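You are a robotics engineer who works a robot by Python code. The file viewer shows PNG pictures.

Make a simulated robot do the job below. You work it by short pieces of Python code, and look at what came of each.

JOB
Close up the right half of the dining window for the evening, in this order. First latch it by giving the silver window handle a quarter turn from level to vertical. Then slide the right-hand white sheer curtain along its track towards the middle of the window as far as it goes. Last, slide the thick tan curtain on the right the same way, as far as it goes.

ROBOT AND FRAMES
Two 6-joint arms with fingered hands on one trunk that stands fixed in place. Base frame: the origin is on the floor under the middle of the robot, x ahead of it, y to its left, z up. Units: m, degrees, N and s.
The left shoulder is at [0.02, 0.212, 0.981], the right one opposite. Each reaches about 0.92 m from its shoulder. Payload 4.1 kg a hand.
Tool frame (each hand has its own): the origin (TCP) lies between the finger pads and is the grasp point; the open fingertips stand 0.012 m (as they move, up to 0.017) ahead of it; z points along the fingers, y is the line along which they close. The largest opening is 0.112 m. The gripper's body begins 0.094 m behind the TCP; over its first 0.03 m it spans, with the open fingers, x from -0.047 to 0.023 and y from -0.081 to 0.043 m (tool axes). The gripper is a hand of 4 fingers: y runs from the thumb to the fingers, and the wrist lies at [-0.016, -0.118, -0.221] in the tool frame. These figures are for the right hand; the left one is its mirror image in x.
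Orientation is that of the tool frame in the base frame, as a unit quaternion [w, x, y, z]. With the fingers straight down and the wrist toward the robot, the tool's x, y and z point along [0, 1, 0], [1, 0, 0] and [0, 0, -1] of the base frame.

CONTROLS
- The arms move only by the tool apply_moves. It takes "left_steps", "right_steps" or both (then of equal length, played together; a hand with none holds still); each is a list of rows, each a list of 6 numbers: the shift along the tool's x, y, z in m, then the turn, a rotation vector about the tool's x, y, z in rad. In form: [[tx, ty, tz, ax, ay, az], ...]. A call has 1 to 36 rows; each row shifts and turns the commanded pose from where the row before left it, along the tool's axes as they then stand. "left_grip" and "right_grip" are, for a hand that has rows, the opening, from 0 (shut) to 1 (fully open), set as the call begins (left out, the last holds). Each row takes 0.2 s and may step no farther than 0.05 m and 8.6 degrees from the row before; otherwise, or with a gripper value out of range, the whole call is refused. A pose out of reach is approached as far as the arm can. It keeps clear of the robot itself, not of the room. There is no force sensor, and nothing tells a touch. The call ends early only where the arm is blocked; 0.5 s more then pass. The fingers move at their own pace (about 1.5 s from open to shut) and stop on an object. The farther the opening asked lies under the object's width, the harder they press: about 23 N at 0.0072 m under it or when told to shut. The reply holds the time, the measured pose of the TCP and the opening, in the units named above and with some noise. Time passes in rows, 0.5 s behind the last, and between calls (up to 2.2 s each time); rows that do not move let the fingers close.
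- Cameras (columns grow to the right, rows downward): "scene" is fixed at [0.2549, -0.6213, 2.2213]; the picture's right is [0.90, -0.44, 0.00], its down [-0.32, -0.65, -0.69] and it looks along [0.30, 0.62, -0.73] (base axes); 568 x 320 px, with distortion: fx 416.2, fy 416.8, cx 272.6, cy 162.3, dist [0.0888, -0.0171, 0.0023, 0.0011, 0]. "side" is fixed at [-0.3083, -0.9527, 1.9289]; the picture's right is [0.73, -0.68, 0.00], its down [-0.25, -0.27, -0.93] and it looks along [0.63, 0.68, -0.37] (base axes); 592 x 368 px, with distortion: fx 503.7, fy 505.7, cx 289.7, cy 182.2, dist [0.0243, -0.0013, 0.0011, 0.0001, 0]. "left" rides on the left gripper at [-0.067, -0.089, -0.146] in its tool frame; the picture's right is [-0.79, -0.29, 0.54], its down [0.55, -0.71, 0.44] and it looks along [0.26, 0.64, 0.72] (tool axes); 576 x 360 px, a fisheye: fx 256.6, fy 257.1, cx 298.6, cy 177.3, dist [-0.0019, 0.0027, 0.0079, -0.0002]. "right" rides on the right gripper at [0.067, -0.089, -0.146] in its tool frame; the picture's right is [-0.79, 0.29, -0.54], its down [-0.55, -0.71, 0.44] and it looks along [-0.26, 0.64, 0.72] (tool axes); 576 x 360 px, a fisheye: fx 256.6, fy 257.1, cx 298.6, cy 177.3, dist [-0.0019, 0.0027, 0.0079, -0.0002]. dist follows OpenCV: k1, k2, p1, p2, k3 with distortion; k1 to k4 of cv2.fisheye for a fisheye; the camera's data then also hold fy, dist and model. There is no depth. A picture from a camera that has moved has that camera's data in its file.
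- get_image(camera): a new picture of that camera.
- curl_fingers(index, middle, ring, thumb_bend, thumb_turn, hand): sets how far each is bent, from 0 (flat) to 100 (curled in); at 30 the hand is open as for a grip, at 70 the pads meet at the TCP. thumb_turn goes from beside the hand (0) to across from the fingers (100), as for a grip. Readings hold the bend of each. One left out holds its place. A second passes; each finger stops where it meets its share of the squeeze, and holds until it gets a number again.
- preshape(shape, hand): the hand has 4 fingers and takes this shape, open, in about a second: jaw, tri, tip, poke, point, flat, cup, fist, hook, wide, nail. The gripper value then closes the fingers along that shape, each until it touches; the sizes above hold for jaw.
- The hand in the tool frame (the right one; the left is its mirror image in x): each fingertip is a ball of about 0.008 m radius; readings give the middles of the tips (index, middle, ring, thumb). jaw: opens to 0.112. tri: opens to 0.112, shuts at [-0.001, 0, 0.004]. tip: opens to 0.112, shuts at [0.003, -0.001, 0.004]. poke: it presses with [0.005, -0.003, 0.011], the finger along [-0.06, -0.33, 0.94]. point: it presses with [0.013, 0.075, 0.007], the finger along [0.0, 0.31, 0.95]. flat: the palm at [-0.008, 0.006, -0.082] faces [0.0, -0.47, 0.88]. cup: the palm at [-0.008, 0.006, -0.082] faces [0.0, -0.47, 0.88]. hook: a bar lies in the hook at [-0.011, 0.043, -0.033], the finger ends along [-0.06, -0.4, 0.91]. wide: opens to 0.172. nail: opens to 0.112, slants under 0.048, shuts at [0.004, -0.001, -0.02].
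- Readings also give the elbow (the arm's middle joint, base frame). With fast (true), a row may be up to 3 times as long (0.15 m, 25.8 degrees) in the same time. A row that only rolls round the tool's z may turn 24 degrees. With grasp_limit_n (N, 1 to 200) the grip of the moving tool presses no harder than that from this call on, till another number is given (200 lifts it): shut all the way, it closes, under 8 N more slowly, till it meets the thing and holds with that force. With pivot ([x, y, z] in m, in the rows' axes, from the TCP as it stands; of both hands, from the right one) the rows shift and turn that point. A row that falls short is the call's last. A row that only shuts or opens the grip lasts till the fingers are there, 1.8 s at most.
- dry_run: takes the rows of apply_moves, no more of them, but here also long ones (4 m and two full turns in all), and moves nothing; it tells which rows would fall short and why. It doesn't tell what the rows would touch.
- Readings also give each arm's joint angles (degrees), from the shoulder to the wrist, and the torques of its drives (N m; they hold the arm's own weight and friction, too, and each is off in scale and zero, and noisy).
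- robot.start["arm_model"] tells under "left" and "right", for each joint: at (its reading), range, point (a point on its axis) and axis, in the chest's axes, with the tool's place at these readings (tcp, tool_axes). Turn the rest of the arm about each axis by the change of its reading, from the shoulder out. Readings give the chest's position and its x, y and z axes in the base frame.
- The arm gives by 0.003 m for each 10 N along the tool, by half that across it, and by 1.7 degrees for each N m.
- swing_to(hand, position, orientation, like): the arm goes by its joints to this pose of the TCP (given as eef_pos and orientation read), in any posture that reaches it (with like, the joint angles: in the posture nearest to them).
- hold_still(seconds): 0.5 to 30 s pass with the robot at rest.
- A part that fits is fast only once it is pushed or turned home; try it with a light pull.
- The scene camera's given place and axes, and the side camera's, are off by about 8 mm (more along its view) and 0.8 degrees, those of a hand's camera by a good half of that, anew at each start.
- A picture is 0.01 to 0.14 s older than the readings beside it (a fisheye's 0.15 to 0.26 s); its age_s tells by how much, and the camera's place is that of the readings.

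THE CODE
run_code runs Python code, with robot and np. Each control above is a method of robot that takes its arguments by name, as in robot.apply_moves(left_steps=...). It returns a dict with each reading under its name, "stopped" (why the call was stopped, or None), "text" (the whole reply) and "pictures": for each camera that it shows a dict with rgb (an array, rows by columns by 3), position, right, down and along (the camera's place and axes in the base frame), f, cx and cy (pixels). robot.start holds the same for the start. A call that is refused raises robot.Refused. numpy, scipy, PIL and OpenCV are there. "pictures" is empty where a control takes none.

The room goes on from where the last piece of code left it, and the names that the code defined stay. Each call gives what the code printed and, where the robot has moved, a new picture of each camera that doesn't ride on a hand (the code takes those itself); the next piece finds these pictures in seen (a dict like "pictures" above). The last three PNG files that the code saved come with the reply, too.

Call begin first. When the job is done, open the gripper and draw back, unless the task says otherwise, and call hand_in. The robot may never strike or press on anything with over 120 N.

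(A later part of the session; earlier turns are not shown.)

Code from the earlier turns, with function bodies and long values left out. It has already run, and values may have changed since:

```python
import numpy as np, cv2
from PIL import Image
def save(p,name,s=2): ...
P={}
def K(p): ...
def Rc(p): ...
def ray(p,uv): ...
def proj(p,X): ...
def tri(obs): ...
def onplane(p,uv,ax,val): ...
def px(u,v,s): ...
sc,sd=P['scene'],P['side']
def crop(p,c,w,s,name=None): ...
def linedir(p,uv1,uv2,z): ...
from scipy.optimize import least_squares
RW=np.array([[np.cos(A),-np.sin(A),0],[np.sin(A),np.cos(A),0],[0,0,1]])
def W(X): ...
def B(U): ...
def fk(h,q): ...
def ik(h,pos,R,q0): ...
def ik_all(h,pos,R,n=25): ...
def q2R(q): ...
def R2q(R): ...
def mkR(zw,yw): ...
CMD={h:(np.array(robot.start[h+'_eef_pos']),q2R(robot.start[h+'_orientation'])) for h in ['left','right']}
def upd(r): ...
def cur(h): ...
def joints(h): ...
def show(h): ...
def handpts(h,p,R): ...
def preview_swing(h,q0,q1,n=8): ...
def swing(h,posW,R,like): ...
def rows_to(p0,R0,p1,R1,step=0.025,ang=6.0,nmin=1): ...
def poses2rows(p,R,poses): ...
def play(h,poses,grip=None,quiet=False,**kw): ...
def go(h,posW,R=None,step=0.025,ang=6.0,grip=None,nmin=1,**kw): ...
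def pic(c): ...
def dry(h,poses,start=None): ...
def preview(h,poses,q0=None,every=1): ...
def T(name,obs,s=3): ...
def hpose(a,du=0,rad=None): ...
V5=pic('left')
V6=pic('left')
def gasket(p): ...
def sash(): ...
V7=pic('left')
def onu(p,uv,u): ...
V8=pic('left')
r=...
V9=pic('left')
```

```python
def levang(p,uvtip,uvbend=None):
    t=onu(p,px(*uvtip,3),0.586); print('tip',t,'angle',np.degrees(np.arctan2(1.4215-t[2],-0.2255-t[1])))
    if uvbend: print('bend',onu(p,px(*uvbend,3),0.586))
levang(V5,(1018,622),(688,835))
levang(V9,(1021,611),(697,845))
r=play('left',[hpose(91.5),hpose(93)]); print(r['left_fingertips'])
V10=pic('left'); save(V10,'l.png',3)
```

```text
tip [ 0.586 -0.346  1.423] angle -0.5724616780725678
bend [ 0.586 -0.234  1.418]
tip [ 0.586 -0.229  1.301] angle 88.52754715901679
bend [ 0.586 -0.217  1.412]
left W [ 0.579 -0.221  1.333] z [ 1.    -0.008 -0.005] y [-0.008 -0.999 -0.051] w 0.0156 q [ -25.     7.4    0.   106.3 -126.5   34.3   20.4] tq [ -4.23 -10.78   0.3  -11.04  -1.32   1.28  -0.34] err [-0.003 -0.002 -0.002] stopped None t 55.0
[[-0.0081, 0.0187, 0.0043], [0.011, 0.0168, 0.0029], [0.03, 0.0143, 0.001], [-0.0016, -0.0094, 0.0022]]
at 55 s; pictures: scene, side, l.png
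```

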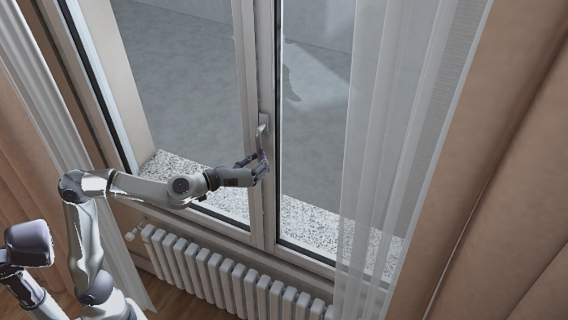

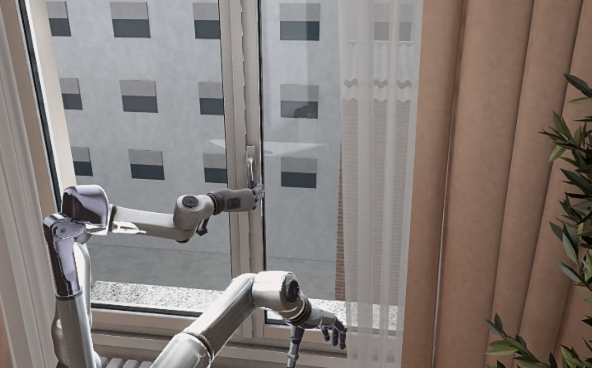

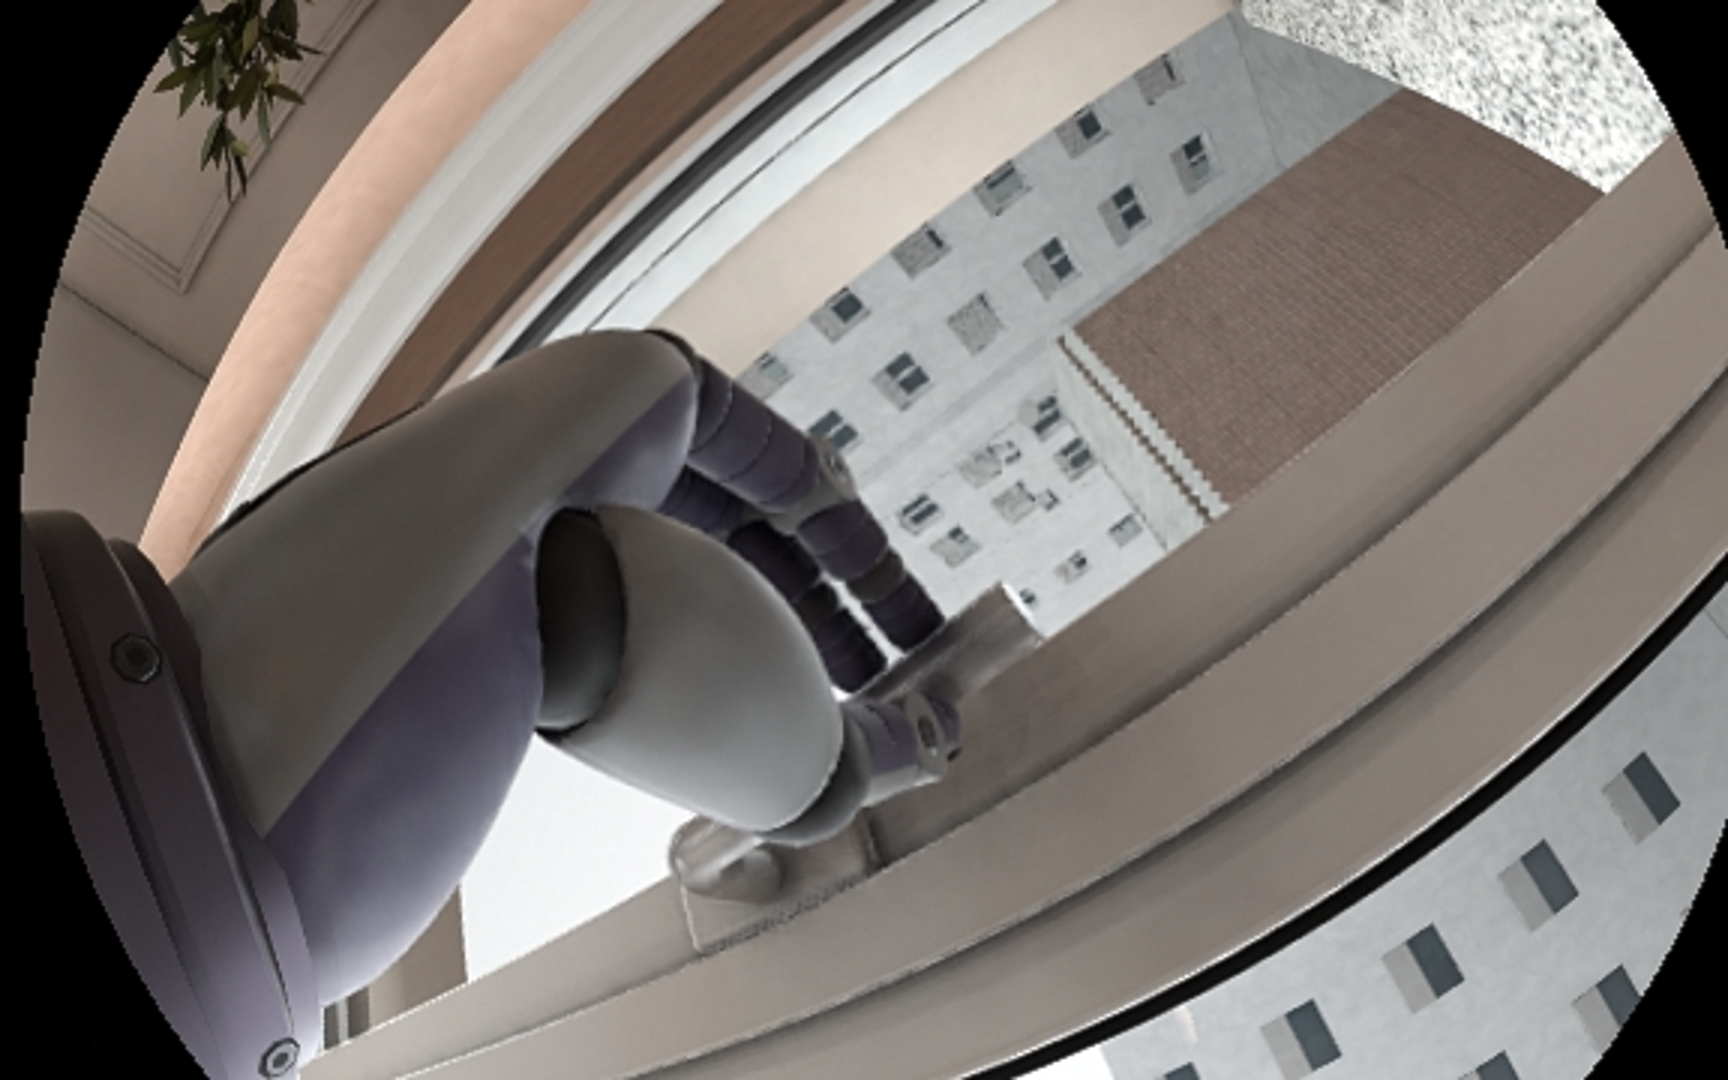

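```python
play('left',[CMD['left']]*4,grip=0.5)
go('left',W(hpose(93,-0.06)[0]),step=0.012)
R90=mkR([1,0,0],[0,-1,0])
go('left',[0.50,-0.12,1.34],R90)
upd(robot.hold_still(seconds=0.5))
V11=pic('left'); save(V11,'l.png',3)
a,b=pic('scene'),pic('side')
Image.fromarray(np.hstack([crop(a,(268,140),40,9),crop(b,(256,175),40,9)])).save('c.png')
print(sash())
```

```text
left W [ 0.58  -0.222  1.336] z [ 1.    -0.005 -0.004] y [-0.006 -0.999 -0.048] w 0.0573 q [ -24.9    7.4    0.   106.1 -126.5   34.3   20.3] tq [-3.43 -8.07  0.29 -7.73 -0.43  0.51  0.04] err [-0.002 -0.002  0.001] stopped None t 57.4
left W [ 0.521 -0.22   1.336] z [ 1.    -0.007 -0.004] y [-0.007 -0.999 -0.049] w 0.0573 q [ -34.1    4.6    0.   112.7 -120.9   43.2   18. ] tq [-3.09 -6.81  0.26 -7.53 -0.57  0.58  0.  ] err [-0.001 -0.     0.001] stopped None t 59.1
left W [ 0.499 -0.122  1.339] z [ 1.    -0.006 -0.006] y [-0.006 -1.    -0.001] w 0.0569 q [ -32.6  -11.3    0.   125.3 -121.6   41.    19. ] tq [-1.86 -1.89  0.26 -8.03 -0.6   0.55  0.  ] err [-0.001 -0.002 -0.002] stopped None t 60.5
-0.01
at 61 s; pictures: scene, side, l.png, c.png
```

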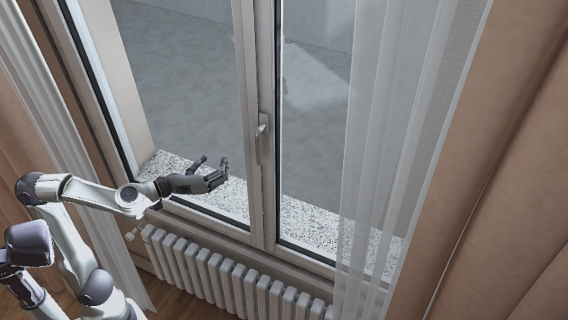

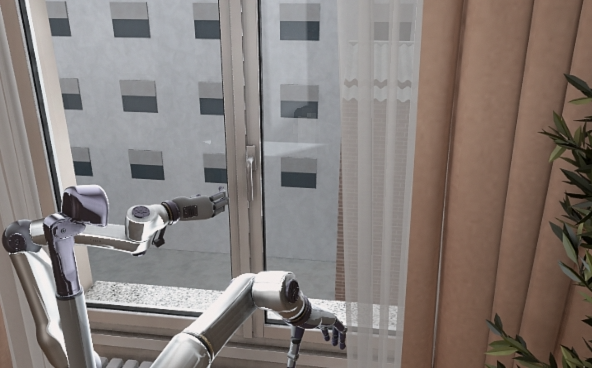

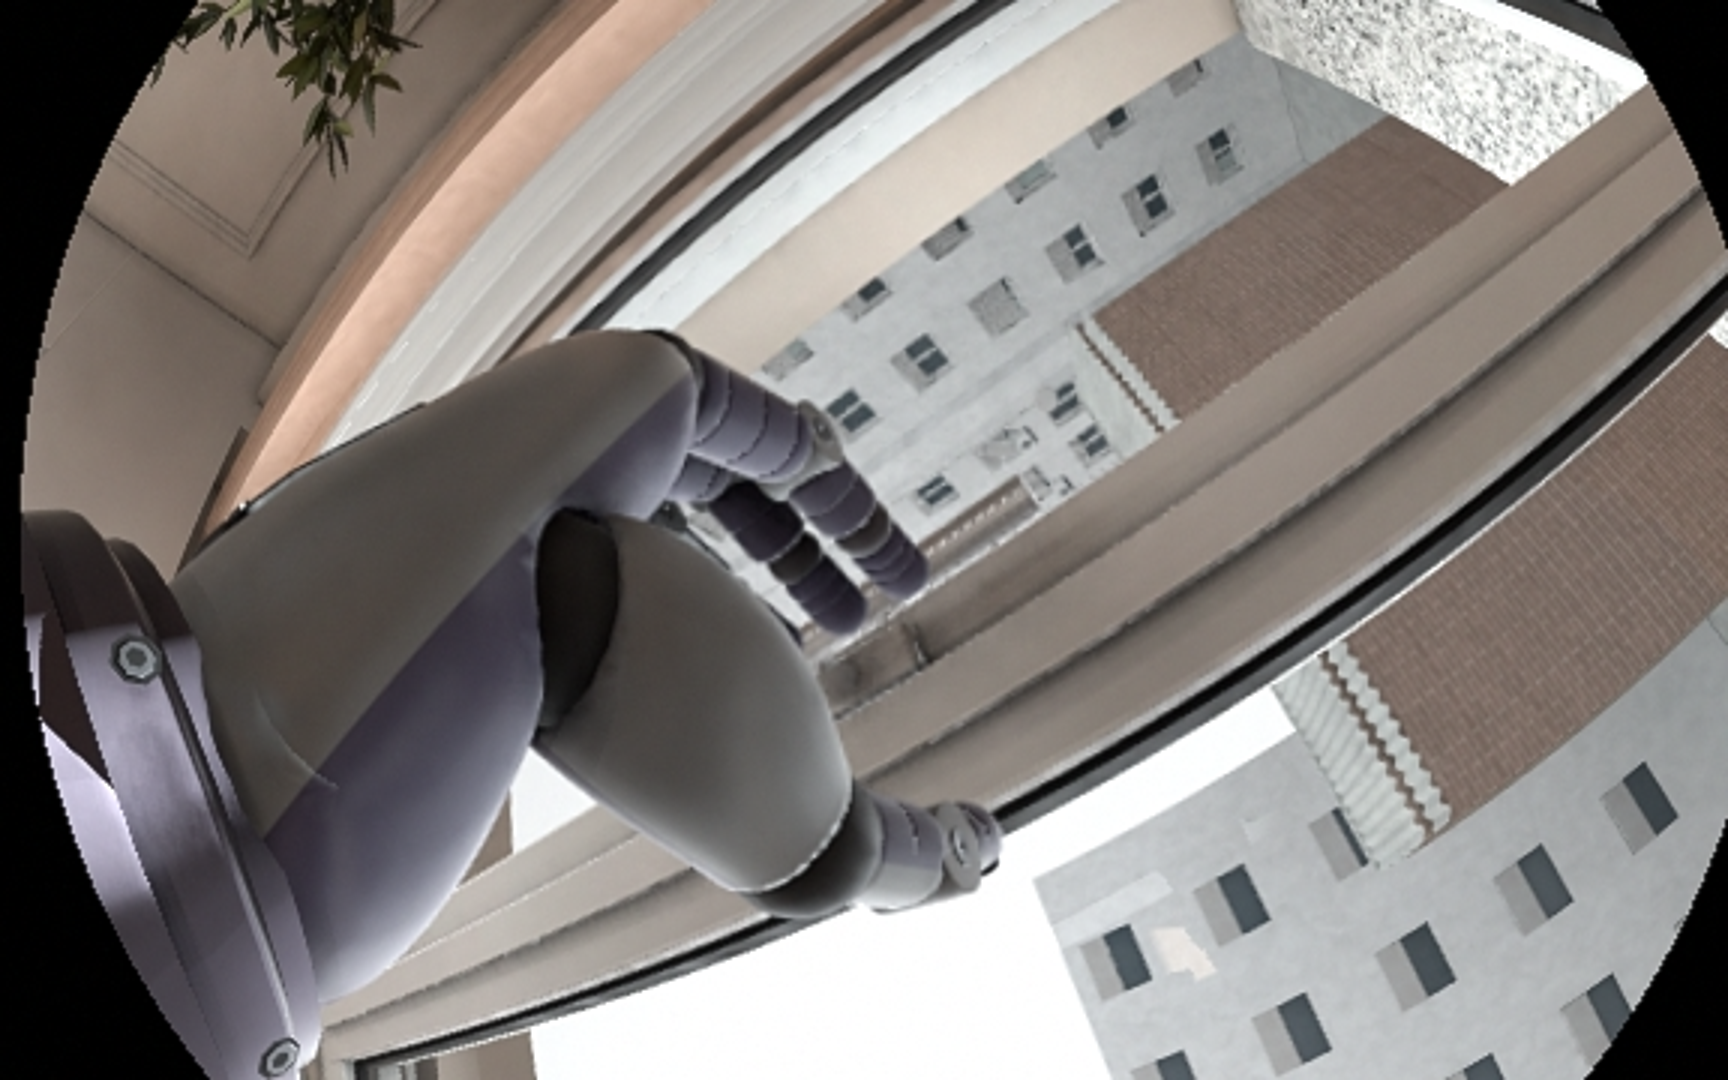

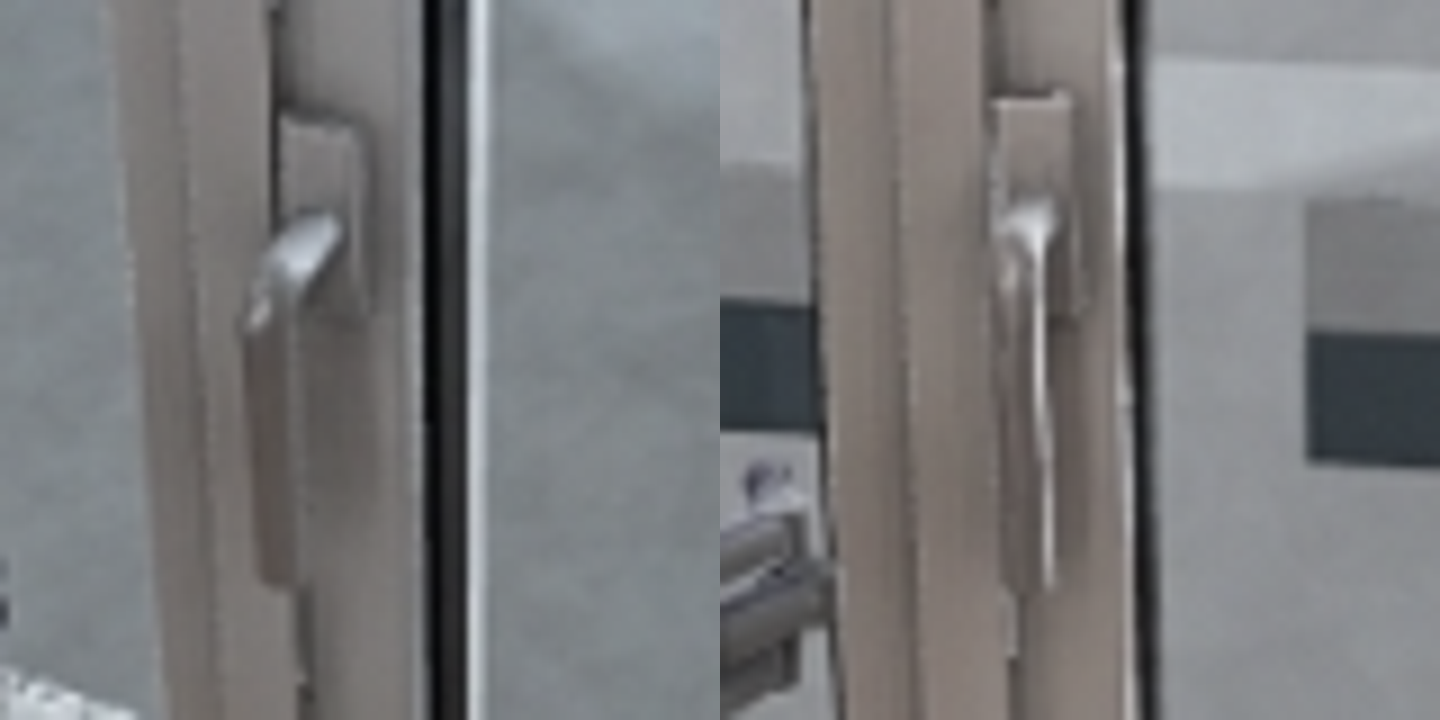

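```python
Rs=mkR([0,-1,0],[1,0,0])
ps=rows_to(*CMD['left'],B([0.47,-0.30,1.30]),Rs)
q=preview('left',ps,every=3); print(dry('left',ps))
ps2=rows_to(B([0.47,-0.30,1.30]),Rs,B([0.47,-0.62,1.30]),Rs,step=0.05)+rows_to(B([0.47,-0.62,1.30]),Rs,B([0.47,-0.10,1.30]),Rs,step=0.05)
preview('left',ps2,q0=q,every=2)
VR=pic('right'); save(VR,'r.png',3)
```

```text
0 tcp [ 0.499 -0.126  1.339] q [ -34.  -10.    0.  124. -119.   42.   23.] e 0.000 elb [0.218 0.282 1.325] wr [ 0.279 -0.006  1.363] umax 0.51 v -0.20 -0.04
3 tcp [ 0.496 -0.144  1.335] q [ -36.   -8.    0.  120. -112.   41.   34.] e 0.000 elb [0.223 0.27  1.328] wr [ 0.284 -0.017  1.379] umax 0.52 v -0.21 -0.07
6 tcp [ 0.493 -0.162  1.331] q [ -36.   -7.    0.  117. -107.   39.   47.] e 0.000 elb [0.226 0.261 1.331] wr [ 0.293 -0.023  1.392] umax 0.53 v -0.23 -0.10
9 tcp [ 0.49  -0.18   1.327] q [ -35.   -6.    0.  114. -103.   36.   61.] e 0.000 elb [0.228 0.254 1.332] wr [ 0.304 -0.026  1.398] umax 0.54 v -0.24 -0.12
12 tcp [ 0.487 -0.198  1.323] q [ -33.   -5.    0.  113. -103.   32.   78.] e 0.000 elb [0.23  0.249 1.333] wr [ 0.318 -0.028  1.397] umax 0.55 v -0.25 -0.13
15 tcp [ 0.484 -0.216  1.319] q [ -30.   -4.    0.  113. -106.   26.   99.] e 0.000 elb [0.232 0.245 1.334] wr [ 0.331 -0.029  1.389] umax 0.56 v -0.26 -0.14
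18 tcp [ 0.481 -0.234  1.315] q [ -25.   -3.    0.  114. -117.   21.  126.] e 0.000 elb [0.235 0.241 1.334] wr [ 0.343 -0.033  1.375] umax 0.56 v -0.27 -0.15
21 tcp [ 0.478 -0.252  1.311] q [ -20.   -2.    0.  114. -138.   16.  163.] e 0.000 elb [0.24  0.234 1.334] wr [ 0.351 -0.039  1.354] umax 0.56 v -0.28 -0.15
22 tcp [ 0.477 -0.258  1.309] q [ -19.   -1.    0.  114. -141.   16.  172.] e 0.002 elb [0.243 0.23  1.335] wr [ 0.352 -0.043  1.349] umax 0.56 v -0.28 -0.15
23 tcp [ 0.476 -0.264  1.308] q [ -21.   -1.    0.  114. -135.   17.  172.] e 0.010 elb [0.244 0.226 1.335] wr [ 0.35  -0.05   1.351] umax 0.56 v -0.29 -0.15
24 tcp [ 0.475 -0.27   1.307] q [ -23.    0.    0.  114. -129.   18.  172.] e 0.017 elb [0.246 0.221 1.335] wr [ 0.35  -0.055  1.354] umax 0.56 v -0.29 -0.15
25 tcp [ 0.474 -0.276  1.305] q [ -24.    1.    0.  113. -123.   18.  172.] e 0.025 elb [0.247 0.216 1.336] wr [ 0.351 -0.061  1.357] umax 0.55 v -0.29 -0.15
26 tcp [ 0.473 -0.282  1.304] q [ -25.    2.    0.  112. -117.   18.  172.] e 0.033 elb [0.249 0.212 1.336] wr [ 0.353 -0.065  1.361] umax 0.55 v -0.30 -0.15
27 tcp [ 0.472 -0.288  1.303] q [ -26.    2.    0.  111. -111.   18.  172.] e 0.041 elb [0.25  0.207 1.337] wr [ 0.356 -0.069  1.364] umax 0.55 v -0.30 -0.15
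28 tcp [ 0.471 -0.294  1.301] q [ -27.    3.    0.  110. -105.   17.  172.] e 0.049 elb [0.252 0.202 1.337] wr [ 0.361 -0.073  1.367] umax 0.54 v -0.31 -0.15
29 tcp [ 0.47 -0.3   1.3 ] q [ -27.    4.    0.  109. -100.   16.  172.] e 0.057 elb [0.253 0.197 1.337] wr [ 0.366 -0.076  1.369] umax 0.54 v -0.31 -0.15
left hand would fall short: row 24, 25, 26, 27, 28, 29, 30 (row 24: joint 6 at its end (1 is at the shoulder); short by 0.006 m and 6.0 degrees; another posture of the arm reaches the last pose)
left fingertips at the last pose, as now bent (base frame): [[0.585, 0.077, 1.309], [0.585, 0.078, 1.289], [0.583, 0.08, 1.268], [0.528, 0.032, 1.3]]
0 tcp [ 0.47  -0.346  1.3  ] q [-30.  11.   0. 103. -99.  18. 172.] e 0.057 elb [0.266 0.154 1.336] wr [ 0.368 -0.124  1.369] umax 0.54 v -0.36 -0.20
1 tcp [ 0.47  -0.391  1.3  ] q [-32.  18.   0.  95. -98.  20. 172.] e 0.056 elb [0.275 0.108 1.33 ] wr [ 0.368 -0.172  1.367] umax 0.54 v -0.40 -0.25
2 tcp [ 0.47  -0.437  1.3  ] q [-33.  25.   0.  87. -98.  22. 172.] e 0.052 elb [0.28  0.062 1.319] wr [ 0.366 -0.22   1.361] umax 0.54 v -0.45 -0.29
3 tcp [ 0.47  -0.483  1.3  ] q [-35.  33.   0.  78. -98.  23. 172.] e 0.047 elb [0.282 0.014 1.301] wr [ 0.364 -0.267  1.353] umax 0.54 v -0.49 -0.34
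4 tcp [ 0.47  -0.529  1.3  ] q [-36.  41.   0.  67. -98.  24. 172.] e 0.038 elb [ 0.282 -0.035  1.275] wr [ 0.361 -0.315  1.34 ] umax 0.54 v -0.54 -0.38
5 tcp [ 0.47  -0.574  1.3  ] q [-37.  51.   0.  54. -98.  25. 172.] e 0.026 elb [ 0.279 -0.086  1.238] wr [ 0.357 -0.361  1.32 ] umax 0.54 v -0.59 -0.43
6 tcp [ 0.47 -0.62  1.3 ] q [-37.  63.   0.  38. -98.  24. 172.] e 0.006 elb [ 0.272 -0.136  1.183] wr [ 0.353 -0.402  1.291] umax 0.54 v -0.63 -0.47
7 tcp [ 0.47  -0.573  1.3  ] q [-37.  51.   0.  55. -98.  25. 172.] e 0.026 elb [ 0.279 -0.084  1.239] wr [ 0.357 -0.359  1.321] umax 0.54 v -0.58 -0.43
8 tcp [ 0.47  -0.525  1.3  ] q [-36.  41.   0.  68. -98.  24. 172.] e 0.039 elb [ 0.282 -0.032  1.277] wr [ 0.361 -0.311  1.341] umax 0.54 v -0.54 -0.38
9 tcp [ 0.47  -0.478  1.3  ] q [-35.  32.   0.  79. -98.  23. 172.] e 0.048 elb [0.282 0.019 1.303] wr [ 0.364 -0.263  1.354] umax 0.54 v -0.49 -0.33
10 tcp [ 0.47  -0.431  1.3  ] q [-33.  24.   0.  89. -98.  22. 172.] e 0.053 elb [0.28  0.068 1.321] wr [ 0.367 -0.213  1.362] umax 0.54 v -0.44 -0.28
11 tcp [ 0.47  -0.384  1.3  ] q [-31.  17.   0.  97. -98.  20. 172.] e 0.056 elb [0.273 0.116 1.331] wr [ 0.368 -0.164  1.367] umax 0.54 v -0.40 -0.24
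12 tcp [ 0.47  -0.336  1.3  ] q [-29.   9.   0. 104. -99.  18. 172.] e 0.057 elb [0.264 0.163 1.337] wr [ 0.367 -0.114  1.369] umax 0.54 v -0.35 -0.19
13 tcp [ 0.47  -0.289  1.3  ] q [ -27.    2.    0.  111. -100.   15.  172.] e 0.057 elb [0.25  0.207 1.337] wr [ 0.366 -0.065  1.368] umax 0.54 v -0.30 -0.14
14 tcp [ 0.47  -0.242  1.3  ] q [ -23.   -5.    0.  116. -101.   12.  172.] e 0.054 elb [0.231 0.248 1.333] wr [ 0.363 -0.016  1.365] umax 0.54 v -0.25 -0.10
15 tcp [ 0.47  -0.195  1.3  ] q [ -19.  -12.    0.  121. -101.    8.  172.] e 0.051 elb [0.206 0.285 1.326] wr [0.359 0.032 1.36 ] umax 0.54 v -0.21 -0.05
16 tcp [ 0.47  -0.147  1.3  ] q [ -13.  -18.    0.  125. -102.    3.  172.] e 0.046 elb [0.175 0.313 1.318] wr [0.354 0.078 1.354] umax 0.54 v -0.16 -0.00
17 tcp [ 0.47 -0.1   1.3 ] q [-14. -22.   0. 117.  55.  -0.  15.] e 0.000 elb [0.162 0.33  1.31 ] wr [0.352 0.121 1.284] umax 0.54 v -0.11 0.05
at 61 s; pictures: scene, side, r.png
```

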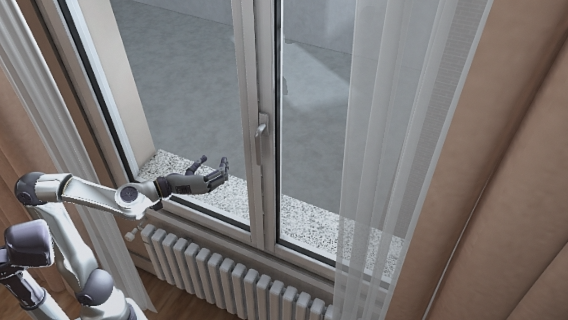

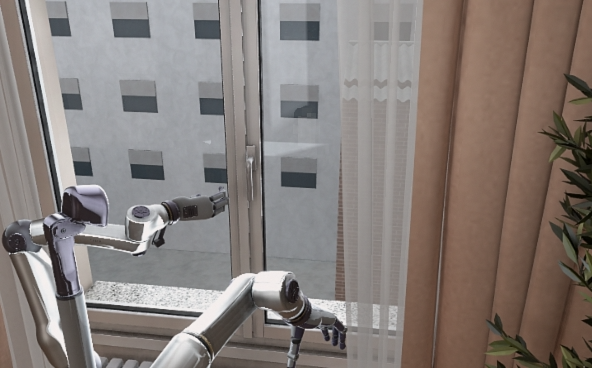

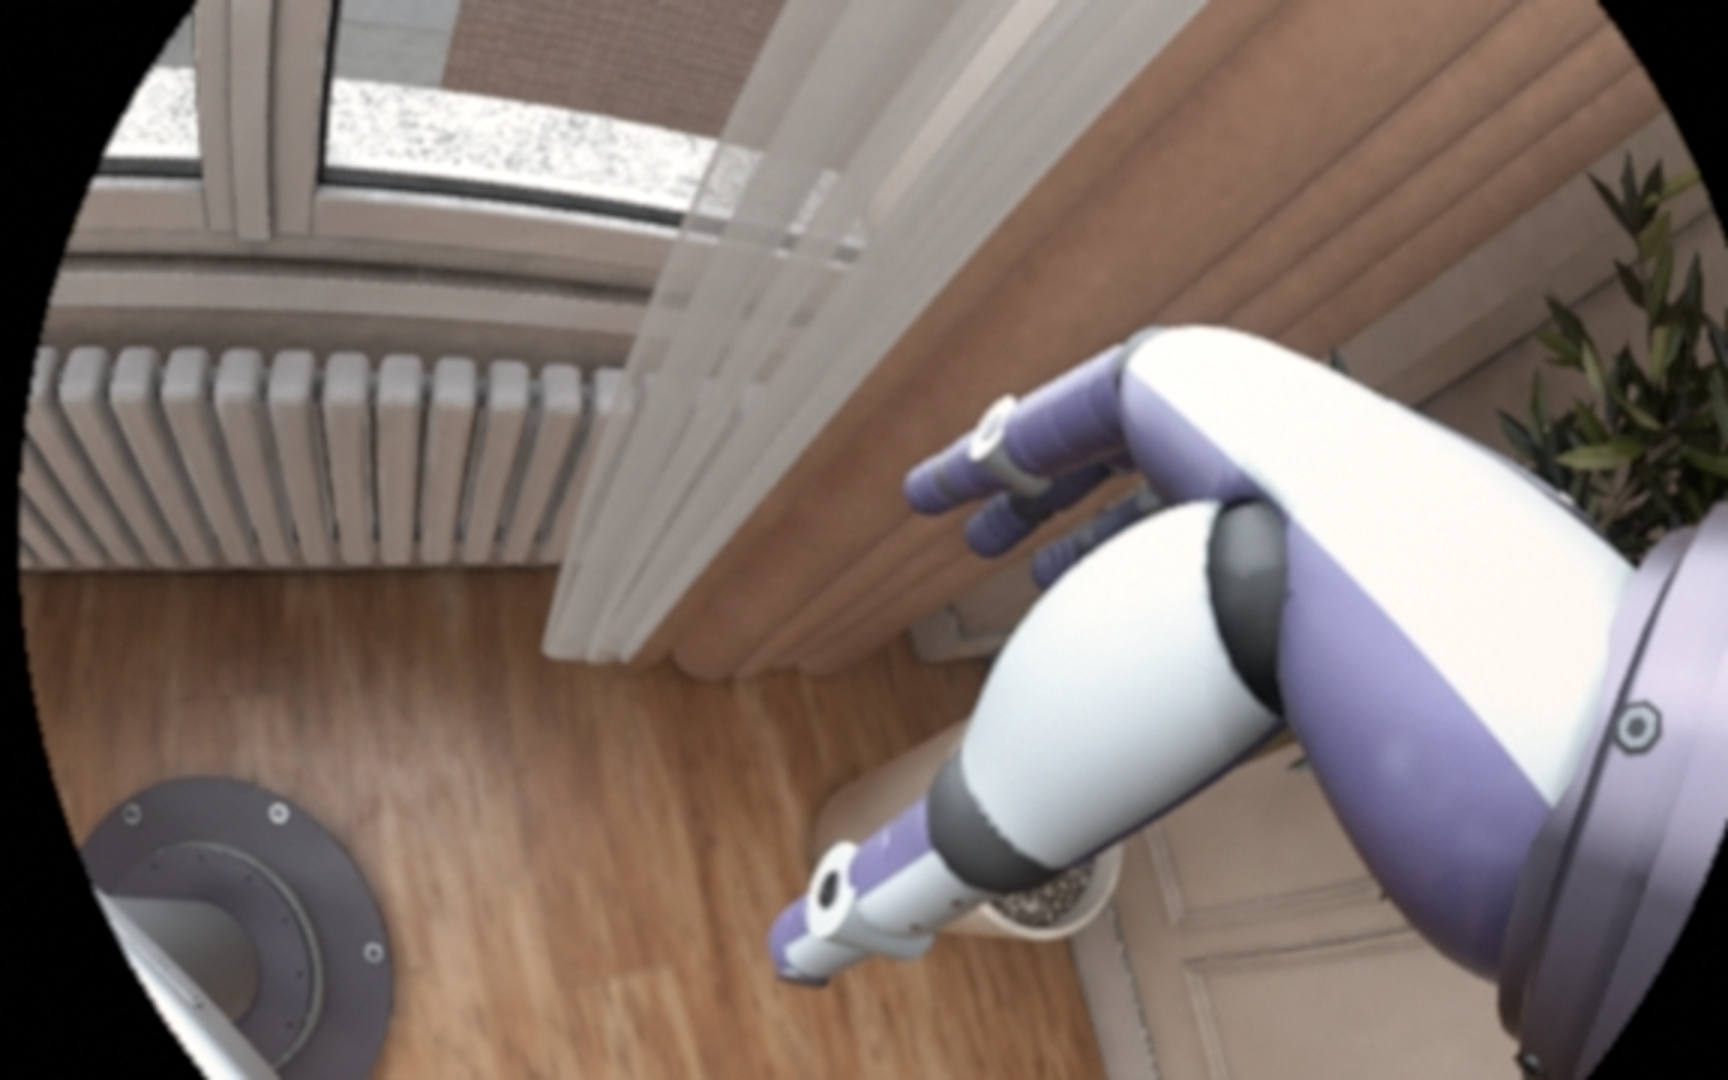

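```python
def fitedge(obs,lean=True):
    rs=[]
    for p,uv in obs:
        o,d=ray(p,uv); rs.append((RW.T@o,RW.T@d))
    def f(x):
        a=np.array([x[0],x[1],1.2]);b=np.array([x[2],x[3],1.0]) if lean else np.array([0,0,1.])
        return [np.dot(o-a,np.cross(d,b))/np.linalg.norm(np.cross(d,b)) for o,d in rs]+[x[2]*0.05,x[3]*0.05]
    s=least_squares(f,[0.45,-0.6,0,0]); return s.x,s.fun[:-2]
ob=[(VR,px(*a,3)) for a in [(785,0),(720,145),(650,305),(545,655)]]+[(P['right'],px(*a,2)) for a in [(657,0),(560,145),(388,467)]]+[(sc,px(*a,3)) for a in [(1068,0),(1042,400),(1005,900)]]+[(sd,px(*a,3)) for a in [(1012,0),(1022,400),(1040,1080)]]
print(fitedge(ob))
for p,uv in ob: print(onu(p,uv,0.45),onu(p,uv,0.48))
print('top',onu(V8,px(605,30,3),0.48), W(onplane(V8,px(605,30,3),2,2.65)))
ob2=[(VR,px(*a,3)) for a in [(1208,0),(940,285),(630,662)]]+[(P['right'],px(*a,2)) for a in [(985,0),(770,210),(450,470)]]+[(sc,px(*a,3)) for a in [(1482,0),(1158,955)]]+[(sd,px(*a,3)) for a in [(1270,0),(1203,1080)]]
print(fitedge(ob2))
for p,uv in ob2: print(onu(p,uv,0.40),onu(p,uv,0.45))
for uv in [(545,655),(590,660),(630,662),(675,655),(700,678),(740,672),(810,672),(900,635)]: print(W(onplane(VR,px(*uv,3),2,0.015)))
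```

```text
(array([ 0.475, -0.529,  0.017,  0.071]), array([ 0.   ,  0.003, -0.001, -0.   ,  0.003,  0.002, -0.   ,  0.002,  0.008,  0.012, -0.005, -0.008, -0.014]))
[ 0.45  -0.523  1.151] [ 0.48  -0.536  1.139]
[ 0.45  -0.534  1.044] [ 0.48  -0.547  1.024]
[ 0.45  -0.542  0.889] [ 0.48  -0.556  0.857]
[ 0.45  -0.611  0.014] [ 0.48  -0.63  -0.086]
[ 0.45  -0.512  1.248] [ 0.48  -0.532  1.239]
[ 0.45  -0.523  1.099] [ 0.48  -0.545  1.077]
[ 0.45  -0.607  0.043] [ 0.48  -0.638 -0.085]
[ 0.45  -0.49   1.913] [ 0.48  -0.483  1.898]
[ 0.45  -0.514  1.638] [ 0.48  -0.508  1.61 ]
[ 0.45  -0.566  0.93 ] [ 0.48  -0.562  0.869]
[ 0.45  -0.477  1.89 ] [ 0.48  -0.475  1.889]
[ 0.45  -0.497  1.562] [ 0.48  -0.496  1.554]
[ 0.45  -0.542  0.83 ] [ 0.48  -0.542  0.804]
top [ 0.48  -0.452  2.575] [ 0.486 -0.458  2.65 ]
(array([ 0.389, -0.7  , -0.011,  0.036]), array([ 0.001,  0.   , -0.001, -0.008,  0.01 , -0.001,  0.002,  0.013, -0.005, -0.01 ]))
[ 0.4   -0.711  1.287] [ 0.45  -0.762  1.284]
[ 0.4   -0.716  1.01 ] [ 0.45  -0.769  0.966]
[ 0.4   -0.736  0.105] [ 0.45  -0.791 -0.073]
[ 0.4   -0.698  1.427] [ 0.45  -0.776  1.447]
[ 0.4   -0.74   1.136] [ 0.45  -0.827  1.098]
[ 0.4   -0.733  0.158] [ 0.45  -0.819 -0.075]
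[ 0.4   -0.676  1.969] [ 0.45  -0.678  1.947]
[ 0.4   -0.719  1.054] [ 0.45  -0.726  0.955]
[ 0.4   -0.672  1.892] [ 0.45  -0.677  1.891]
[ 0.4   -0.701  0.893] [ 0.45  -0.707  0.851]
[ 0.45  -0.611  0.015]
[ 0.435 -0.691  0.015]
[ 0.425 -0.764  0.015]
[ 0.431 -0.852  0.015]
[ 0.383 -0.892  0.015]
[ 0.386 -0.975  0.015]
[ 0.37  -1.124  0.015]
[ 0.425 -1.366  0.015]
at 61 s; pictures: none, as the robot has not moved
```

```python
def Rgrip(yaw,pitch,sgn=1):
    a,b=np.radians(yaw),np.radians(pitch)
    z=np.array([np.sin(a)*np.cos(b),-np.cos(a)*np.cos(b),np.sin(b)]); y=sgn*np.array([np.cos(a),np.sin(a),0])
    return mkR(z,y)
def track(h,R,u,z,vs,q0):
    q=q0;Q=[];E=[]
    for v in vs:
        q,e=ik(h,B([u,v,z]),R,q);Q.append(q);E.append(e)
    return np.array(Q),np.array(E)
vs=np.arange(-0.58,0.051,0.045)
for z in [1.15,1.3,1.45]:
  for yaw,pitch in [(0,0),(0,-25),(0,-45),(0,25),(20,0),(20,-25)]:
    R=Rgrip(yaw,pitch)
    for q0 in ik_all('left',B([0.475,vs[0],z]),R,8):
        Q,E=track('left',R,0.475,z,vs,q0)
        ok=(E<1e-3); n=len(vs) if ok.all() else np.argmin(ok)
        print(z,yaw,pitch,'to v %.2f'%vs[n-1],Q[0].round(0),Q[n-1].round(0),'min|j6| %.0f'%np.abs(Q[:n,5]).min())
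```

```text
1.15 0 0 to v -0.53 [ -26.   53.    0.   79. -159.   39. -125.] [ -24.   46.    0.   90. -164.   43. -120.] min|j6| 39
1.15 0 -25 to v -0.58 [ -34.   51.    0.   71. -103.   28.  170.] [ -34.   51.    0.   71. -103.   28.  170.] min|j6| 28
1.15 0 -25 to v -0.17 [-32.  54.   0.  42. 123. -31. -62.] [-10.  -7.   0. 119.  96.  -6. -41.] min|j6| 6
1.15 20 0 to v -0.26 [ -36.   60.    0.   74. -130.   59. -144.] [ -19.   17.    0.  142. -154.   73. -119.] min|j6| 59
1.15 20 -25 to v -0.58 [-42.  60.   0.  57. -91.  53. 167.] [-42.  60.   0.  57. -91.  53. 167.] min|j6| 53
1.3 0 0 to v -0.35 [ -33.   49.    0.   62. -129.   25. -156.] [ -21.   13.    0.  108. -164.   28. -123.] min|j6| 25
1.3 0 25 to v -0.58 [ -29.   56.    0.   61. -164.   43. -110.] [ -29.   56.    0.   61. -164.   43. -110.] min|j6| 43
at 61 s; pictures: none, as the robot has not moved
```

```python
import time
t0=time.time()
def search(h,u,vs,zs,oris,seeds):
    for z in zs:
      for yaw,pitch,sgn in oris:
        R=Rgrip(yaw,pitch,sgn); found=[]
        mid=len(vs)//2
        for s in seeds:
            q0,e=ik(h,B([u,vs[mid],z]),R,s)
            if e>1e-3 or any(np.abs(q0-f).max()<3 for f in found): continue
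            found.append(q0)
            Q1,E1=track(h,R,u,z,vs[mid::-1],q0);Q2,E2=track(h,R,u,z,vs[mid:],q0)
            n1=len(E1) if (E1<1e-3).all() else np.argmin(E1<1e-3); n2=len(E2) if (E2<1e-3).all() else np.argmin(E2<1e-3)
            Q=np.vstack([Q1[:n1][::-1],Q2[1:n2]])
            if vs[mid-n1+1]<=vs[1] : print(h,z,yaw,pitch,sgn,'v %.2f..%.2f'%(vs[mid-n1+1],vs[mid+n2-1]),Q[0].round(0),Q[-1].round(0),'min|j6| %.0f'%np.abs(Q[:,5]).min(),'maxstep %.0f'%np.abs(np.diff(Q,axis=0)).max())
seeds=[[-25,15,0,105,a,b,c] for a,b,c in [(0,-40,60),(-90,40,150),(-90,40,-160),(90,40,-20),(90,-40,-30),(140,40,-80),(-140,40,-130),(-60,-40,110),(0,40,60)]]
vs=np.arange(-0.59,-0.0,0.04)
search('left',0.475,vs,[1.05,1.2,1.35],[(0,0,1),(0,-25,1),(0,-45,1),(0,25,1),(15,-35,1),(-15,0,1)],seeds)
print(time.time()-t0)
```

```text
left 1.05 0 0 1 v -0.59..-0.27 [-35.  63.   0.  68.  34. -41.  46.] [-21.  28.   0. 142.   8. -75.  69.] min|j6| 41 maxstep 13
left 1.05 0 -25 1 v -0.59..-0.15 [-32.  59.   0.  52. 100. -26. -36.] [-15.  -1.   0. 143.  20. -32.  40.] min|j6| 26 maxstep 14
left 1.05 0 -45 1 v -0.59..-0.11 [-32.  68.   0.  23. 135. -50. -87.] [  5.  -8.   0. 129. 131.  -4. -94.] min|j6| 4 maxstep 32
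left 1.05 0 25 1 v -0.59..-0.23 [-34.  75.   0.  63.  17. -65.  74.] [ -13.   44.    0.  146.   -5. -115.   84.] min|j6| 65 maxstep 14
left 1.05 15 -35 1 v -0.59..-0.03 [-36.  68.   0.  29. 114. -53. -54.] [ -4. -18.   0. 140.  70. -19. -15.] min|j6| 19 maxstep 20
left 1.05 -15 0 1 v -0.59..-0.23 [-30.  61.   0.  74.   3. -35.  70.] [ -3.  22.   0. 146. -26. -69.  78.] min|j6| 35 maxstep 12
left 1.05 -15 0 1 v -0.59..-0.03 [-17.  61.   0.  70. 161.  33. -93.] [ 48.  10.   0. 132.  95.  74. -69.] min|j6| 33 maxstep 11
left 1.2 0 0 1 v -0.59..-0.11 [-36.  54.   0.  51.  68. -24.   6.] [-12. -15.   0. 144.  -2. -34.  72.] min|j6| 24 maxstep 15
left 1.2 0 -25 1 v -0.59..-0.19 [-33.  60.   0.  24. 137. -40. -79.] [  -5.   -8.    0.  118.  158.   -2. -105.] min|j6| 2 maxstep 40
left 1.2 0 25 1 v -0.59..-0.19 [-38.  63.   0.  57.  26. -49.  62.] [-20.  12.   0. 146.   2. -83.  85.] min|j6| 49 maxstep 15
left 1.2 15 -35 1 v -0.55..-0.03 [-44.  59.   0.  42. -69.  58. 134.] [-20. -29.   0. 139. -78.  34. 137.] min|j6| 34 maxstep 23
left 1.2 -15 0 1 v -0.59..-0.03 [-33.  53.   0.  53.  37.  -8.  37.] [ 35. -15.   0. 145. -80. -63. 122.] min|j6| 8 maxstep 21
left 1.2 -15 0 1 v -0.59..-0.03 [-23.  53.   0.  53. 145.   8. -73.] [ 37. -12.   0. 119.  88.  63. -32.] min|j6| 8 maxstep 15
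left 1.35 0 0 1 v -0.55..-0.23 [-34.  48.   0.  34. 122. -24. -53.] [-21.  -4.   0.  97. 101.  -8. -30.] min|j6| 8 maxstep 15
left 1.35 0 0 1 v -0.55..-0.31 [ -34.   44.    0.   63. -118.   24. -167.] [ -20.    6.    0.  107. -160.   19. -128.] min|j6| 19 maxstep 12
left 1.35 0 25 1 v -0.59..-0.03 [-39.  62.   0.  25.  60. -24.  22.] [ -7. -26.   0. 139. -16. -39. 101.] min|j6| 24 maxstep 24
19.62634563446045
at 61 s; pictures: none, as the robot has not moved
```

```python
seeds=[[-40,20,0,100,a,b,c] for a,b,c in [(0,-60,60),(-90,60,150),(-90,60,0),(90,60,-20),(90,60,150),(90,-60,-30),(-90,-60,0),(-90,-60,150),(-40,60,40)]]
vs=np.arange(-0.60,0.05,0.04)
search('right',0.475,vs,[1.15,1.3],[(0,0,1),(0,-25,1),(0,20,1),(20,0,1)],seeds)
vs=np.arange(-0.78,-0.03,0.04)
search('right',0.39,vs,[1.15,1.3],[(0,0,1),(0,-25,1),(0,20,1),(20,0,1)],seeds)
print(joints('right'))
```

```text
right 1.15 0 0 1 v -0.60..0.04 [ -16.   41.    0.   91. -142.   54.   43.] [-82.  88.   0.  25. -92.  97.   3.] min|j6| 54 maxstep 32
right 1.15 0 0 1 v -0.60..-0.12 [ -25.   42.    0.   70.   59.  -47. -162.] [ -71.   61.    0.   57.   83.  -87. -172.] min|j6| 47 maxstep 7
right 1.15 0 -25 1 v -0.60..0.00 [ -20.   38.    0.   80. -104.   38.   24.] [-80.  71.   0.  43. -74.  90.  20.] min|j6| 38 maxstep 17
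right 1.15 0 20 1 v -0.60..0.04 [ -12.   46.    0.   92. -162.   70.   44.] [ -79.   82.    0.   54. -107.  101.   11.] min|j6| 70 maxstep 14
right 1.15 0 20 1 v -0.60..-0.12 [ -24.   47.    0.   80.   32.  -63. -149.] [ -71.   65.    0.   66.   67.  -93. -171.] min|j6| 63 maxstep 6
right 1.15 20 0 1 v -0.60..0.00 [ -20.   34.    0.   85.   30.  -31. -136.] [ -80.   59.    0.   63.   84.  -76. -168.] min|j6| 31 maxstep 8
right 1.3 0 0 1 v -0.60..-0.12 [-26.  41.   0.  42.  91. -40. 155.] [-72.  62.   0.  22.  86. -85. 156.] min|j6| 40 maxstep 12
right 1.3 0 0 1 v -0.60..-0.08 [ -23.   38.    0.   71. -120.   43.   15.] [-74.  65.   0.  44. -95.  89.  -0.] min|j6| 43 maxstep 14
right 1.3 0 -25 1 v -0.56..-0.16 [-33.  46.   0.  39. -68.  54. -22.] [-69.  63.   0.  25. -75.  87.  -8.] min|j6| 54 maxstep 21
right 1.3 0 20 1 v -0.60..0.00 [ -17.   39.    0.   79. -151.   52.   30.] [ -77.   76.    0.   37. -110.   92.  -10.] min|j6| 52 maxstep 20
right 1.3 20 0 1 v -0.60..0.04 [ -13.   29.    0.   77. -150.   16.   42.] [-83.  61.   0.  53. -93.  78.   4.] min|j6| 16 maxstep 13
right 1.15 0 0 1 v -0.78..-0.06 [   5.   39.    0.   77. -164.   32.   56.] [-81.  53.   0.  96. -89.  96.  40.] min|j6| 32 maxstep 9
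right 1.15 0 0 1 v -0.78..-0.06 [  -6.   40.    0.   62.   50.  -25. -158.] [ -81.   56.    0.   68.   88.  -96. -166.] min|j6| 25 maxstep 9
right 1.15 0 -25 1 v -0.78..-0.06 [ -2.  39.   0.  67. -90.  19.   1.] [-81.  47.   0.  89. -74.  85.  41.] min|j6| 19 maxstep 16
right 1.15 0 20 1 v -0.78..-0.06 [  -4.   45.    0.   74.   13.  -49. -135.] [ -81.   61.    0.   76.   75. -102. -168.] min|j6| 49 maxstep 8
right 1.15 20 0 1 v -0.78..-0.06 [  1.  35.   0.  78. -16. -22. -95.] [ -82.   44.    0.   91.   82.  -79. -155.] min|j6| 22 maxstep 10
right 1.3 0 0 1 v -0.78..-0.06 [  -3.   38.    0.   58. -122.   20.   13.] [-81.  50.   0.  73. -92.  96.  13.] min|j6| 20 maxstep 10
right 1.3 0 20 1 v -0.78..-0.42 [  -9.   39.    0.   51.   36.  -24. -162.] [ -48.   26.    0.   93.   54.  -71. -171.] min|j6| 24 maxstep 11
[-20.4 -15.5   0.  110.4 -33.4  58.   24.7]
at 61 s; pictures: none, as the robot has not moved
```

```python
for pos,zw,yw in [([0.33,0.05,1.72],[0.35,-0.45,0.82],[0,-1,-0.5]),([0.30,0.08,1.75],[0.3,-0.3,0.9],[0,-1,-0.3])]:
    Rp=mkR(zw,yw)
    ps=rows_to(*CMD['left'],B(pos),Rp)
    preview('left',ps,every=4); print(dry('left',ps))
```

```text
0 tcp [ 0.491 -0.111  1.361] q [ -34.  -13.    0.  125. -122.   41.   14.] e 0.000 elb [0.212 0.298 1.32 ] wr [0.271 0.011 1.366] umax 0.50 v -0.18 -0.02
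4 tcp [ 0.453 -0.073  1.446] q [ -41.  -20.    0.  121. -119.   37.   -8.] e 0.000 elb [0.206 0.34  1.3  ] wr [0.246 0.066 1.406] umax 0.47 v -0.15 0.04
8 tcp [ 0.415 -0.035  1.53 ] q [ -50.  -24.    0.  113. -109.   34.  -37.] e 0.000 elb [0.218 0.364 1.282] wr [0.234 0.122 1.454] umax 0.43 v -0.11 0.09
12 tcp [0.377 0.003 1.614] q [-67. -25.   0.  99. -90.  39. -77.] e 0.000 elb [0.252 0.36  1.275] wr [0.232 0.18  1.511] umax 0.39 v -0.07 0.14
16 tcp [0.339 0.041 1.699] q [ -89.  -18.    0.   74.  -76.   54. -119.] e 0.000 elb [0.274 0.312 1.295] wr [0.237 0.237 1.58 ] umax 0.35 v -0.03 0.19
17 tcp [0.33 0.05 1.72] q [ -95.  -15.    0.   64.  -74.   59. -130.] e 0.000 elb [0.267 0.293 1.307] wr [0.238 0.251 1.6  ] umax 0.34 v -0.02 0.20
every row is in reach
left fingertips at the last pose, as now bent (base frame): [[0.254, 0.224, 1.704], [0.241, 0.21, 1.71], [0.226, 0.196, 1.714], [0.209, 0.269, 1.741]]
0 tcp [ 0.49  -0.11   1.361] q [ -34.  -13.    0.  125. -122.   42.   15.] e 0.000 elb [0.212 0.298 1.32 ] wr [0.269 0.01  1.365] umax 0.50 v -0.18 -0.02
4 tcp [ 0.45  -0.07   1.442] q [ -41.  -20.    0.  123. -122.   41.   -2.] e 0.000 elb [0.208 0.338 1.3  ] wr [0.239 0.06  1.399] umax 0.46 v -0.14 0.03
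8 tcp [ 0.41  -0.03   1.524] q [ -50.  -24.    0.  117. -118.   39.  -24.] e 0.000 elb [0.217 0.364 1.282] wr [0.221 0.112 1.438] umax 0.42 v -0.10 0.08
12 tcp [0.37  0.01  1.607] q [ -62.  -26.    0.  106. -109.   37.  -52.] e 0.000 elb [0.243 0.369 1.271] wr [0.214 0.165 1.485] umax 0.38 v -0.06 0.13
16 tcp [0.33  0.05  1.688] q [-81. -23.   0.  90. -95.  43. -89.] e 0.000 elb [0.276 0.341 1.278] wr [0.214 0.218 1.542] umax 0.34 v -0.02 0.18
19 tcp [0.3  0.08 1.75] q [ -99.  -16.    0.   69.  -86.   52. -120.] e 0.000 elb [0.277 0.295 1.302] wr [0.219 0.258 1.592] umax 0.32 v 0.01 0.21
every row is in reach
left fingertips at the last pose, as now bent (base frame): [[0.214, 0.228, 1.741], [0.199, 0.214, 1.746], [0.184, 0.201, 1.749], [0.164, 0.276, 1.765]]
at 61 s; pictures: scene, side
```

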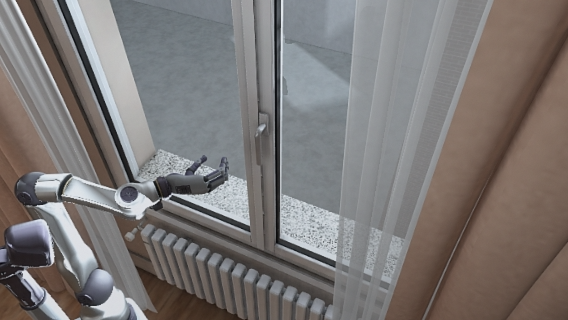

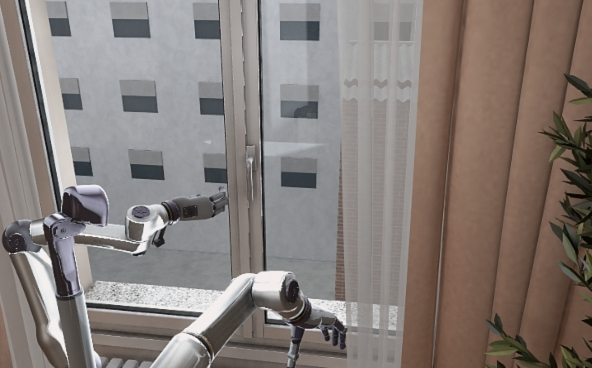

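```python
Rp=mkR([0.3,-0.5,0.8],[-0.2,-1,-0.5])
ps=rows_to(*CMD['left'],B([0.30,0.02,1.70]),Rp)
preview('left',ps,every=4); t=dry('left',ps); print(t)
if t.startswith('every'):
    play('left',ps); upd(robot.hold_still(seconds=0.5))
    L0=pic('left'); save(L0,'l.png',3)
```

```text
0 tcp [ 0.489 -0.112  1.36 ] q [ -34.  -13.    0.  125. -123.   40.   15.] e 0.000 elb [0.211 0.299 1.319] wr [0.27  0.012 1.364] umax 0.50 v -0.18 -0.02
4 tcp [ 0.444 -0.081  1.44 ] q [ -39.  -21.    0.  123. -123.   35.   -2.] e 0.000 elb [0.203 0.342 1.299] wr [0.245 0.066 1.398] umax 0.46 v -0.15 0.03
8 tcp [ 0.4  -0.05  1.52] q [ -47.  -25.    0.  116. -115.   28.  -28.] e 0.000 elb [0.211 0.369 1.28 ] wr [0.233 0.12  1.441] umax 0.42 v -0.12 0.08
12 tcp [ 0.356 -0.019  1.6  ] q [-65. -26.   0. 104. -91.  31. -70.] e 0.000 elb [0.249 0.367 1.27 ] wr [0.232 0.173 1.495] umax 0.38 v -0.09 0.12
16 tcp [0.311 0.012 1.68 ] q [ -87.  -21.    0.   80.  -70.   46. -114.] e 0.000 elb [0.279 0.324 1.287] wr [0.237 0.222 1.563] umax 0.34 v -0.05 0.16
17 tcp [0.3  0.02 1.7 ] q [ -93.  -18.    0.   72.  -67.   51. -124.] e 0.000 elb [0.276 0.307 1.297] wr [0.24  0.234 1.582] umax 0.34 v -0.05 0.17
every row is in reach
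left fingertips at the last pose, as now bent (base frame): [[0.245, 0.178, 1.684], [0.23, 0.167, 1.691], [0.213, 0.155, 1.696], [0.21, 0.231, 1.721]]
left W [0.3   0.018 1.7  ] z [ 0.308 -0.507  0.805] y [-0.188 -0.862 -0.471] w 0.0569 q [ -93.1  -17.4    0.    71.   -66.5   51.6 -123.9] tq [-0.01  6.17  0.29 -2.89 -0.88 -1.21 -0.05] err [-0.    -0.002 -0.   ] stopped None t 65.0
at 65 s; pictures: scene, side, l.png
```

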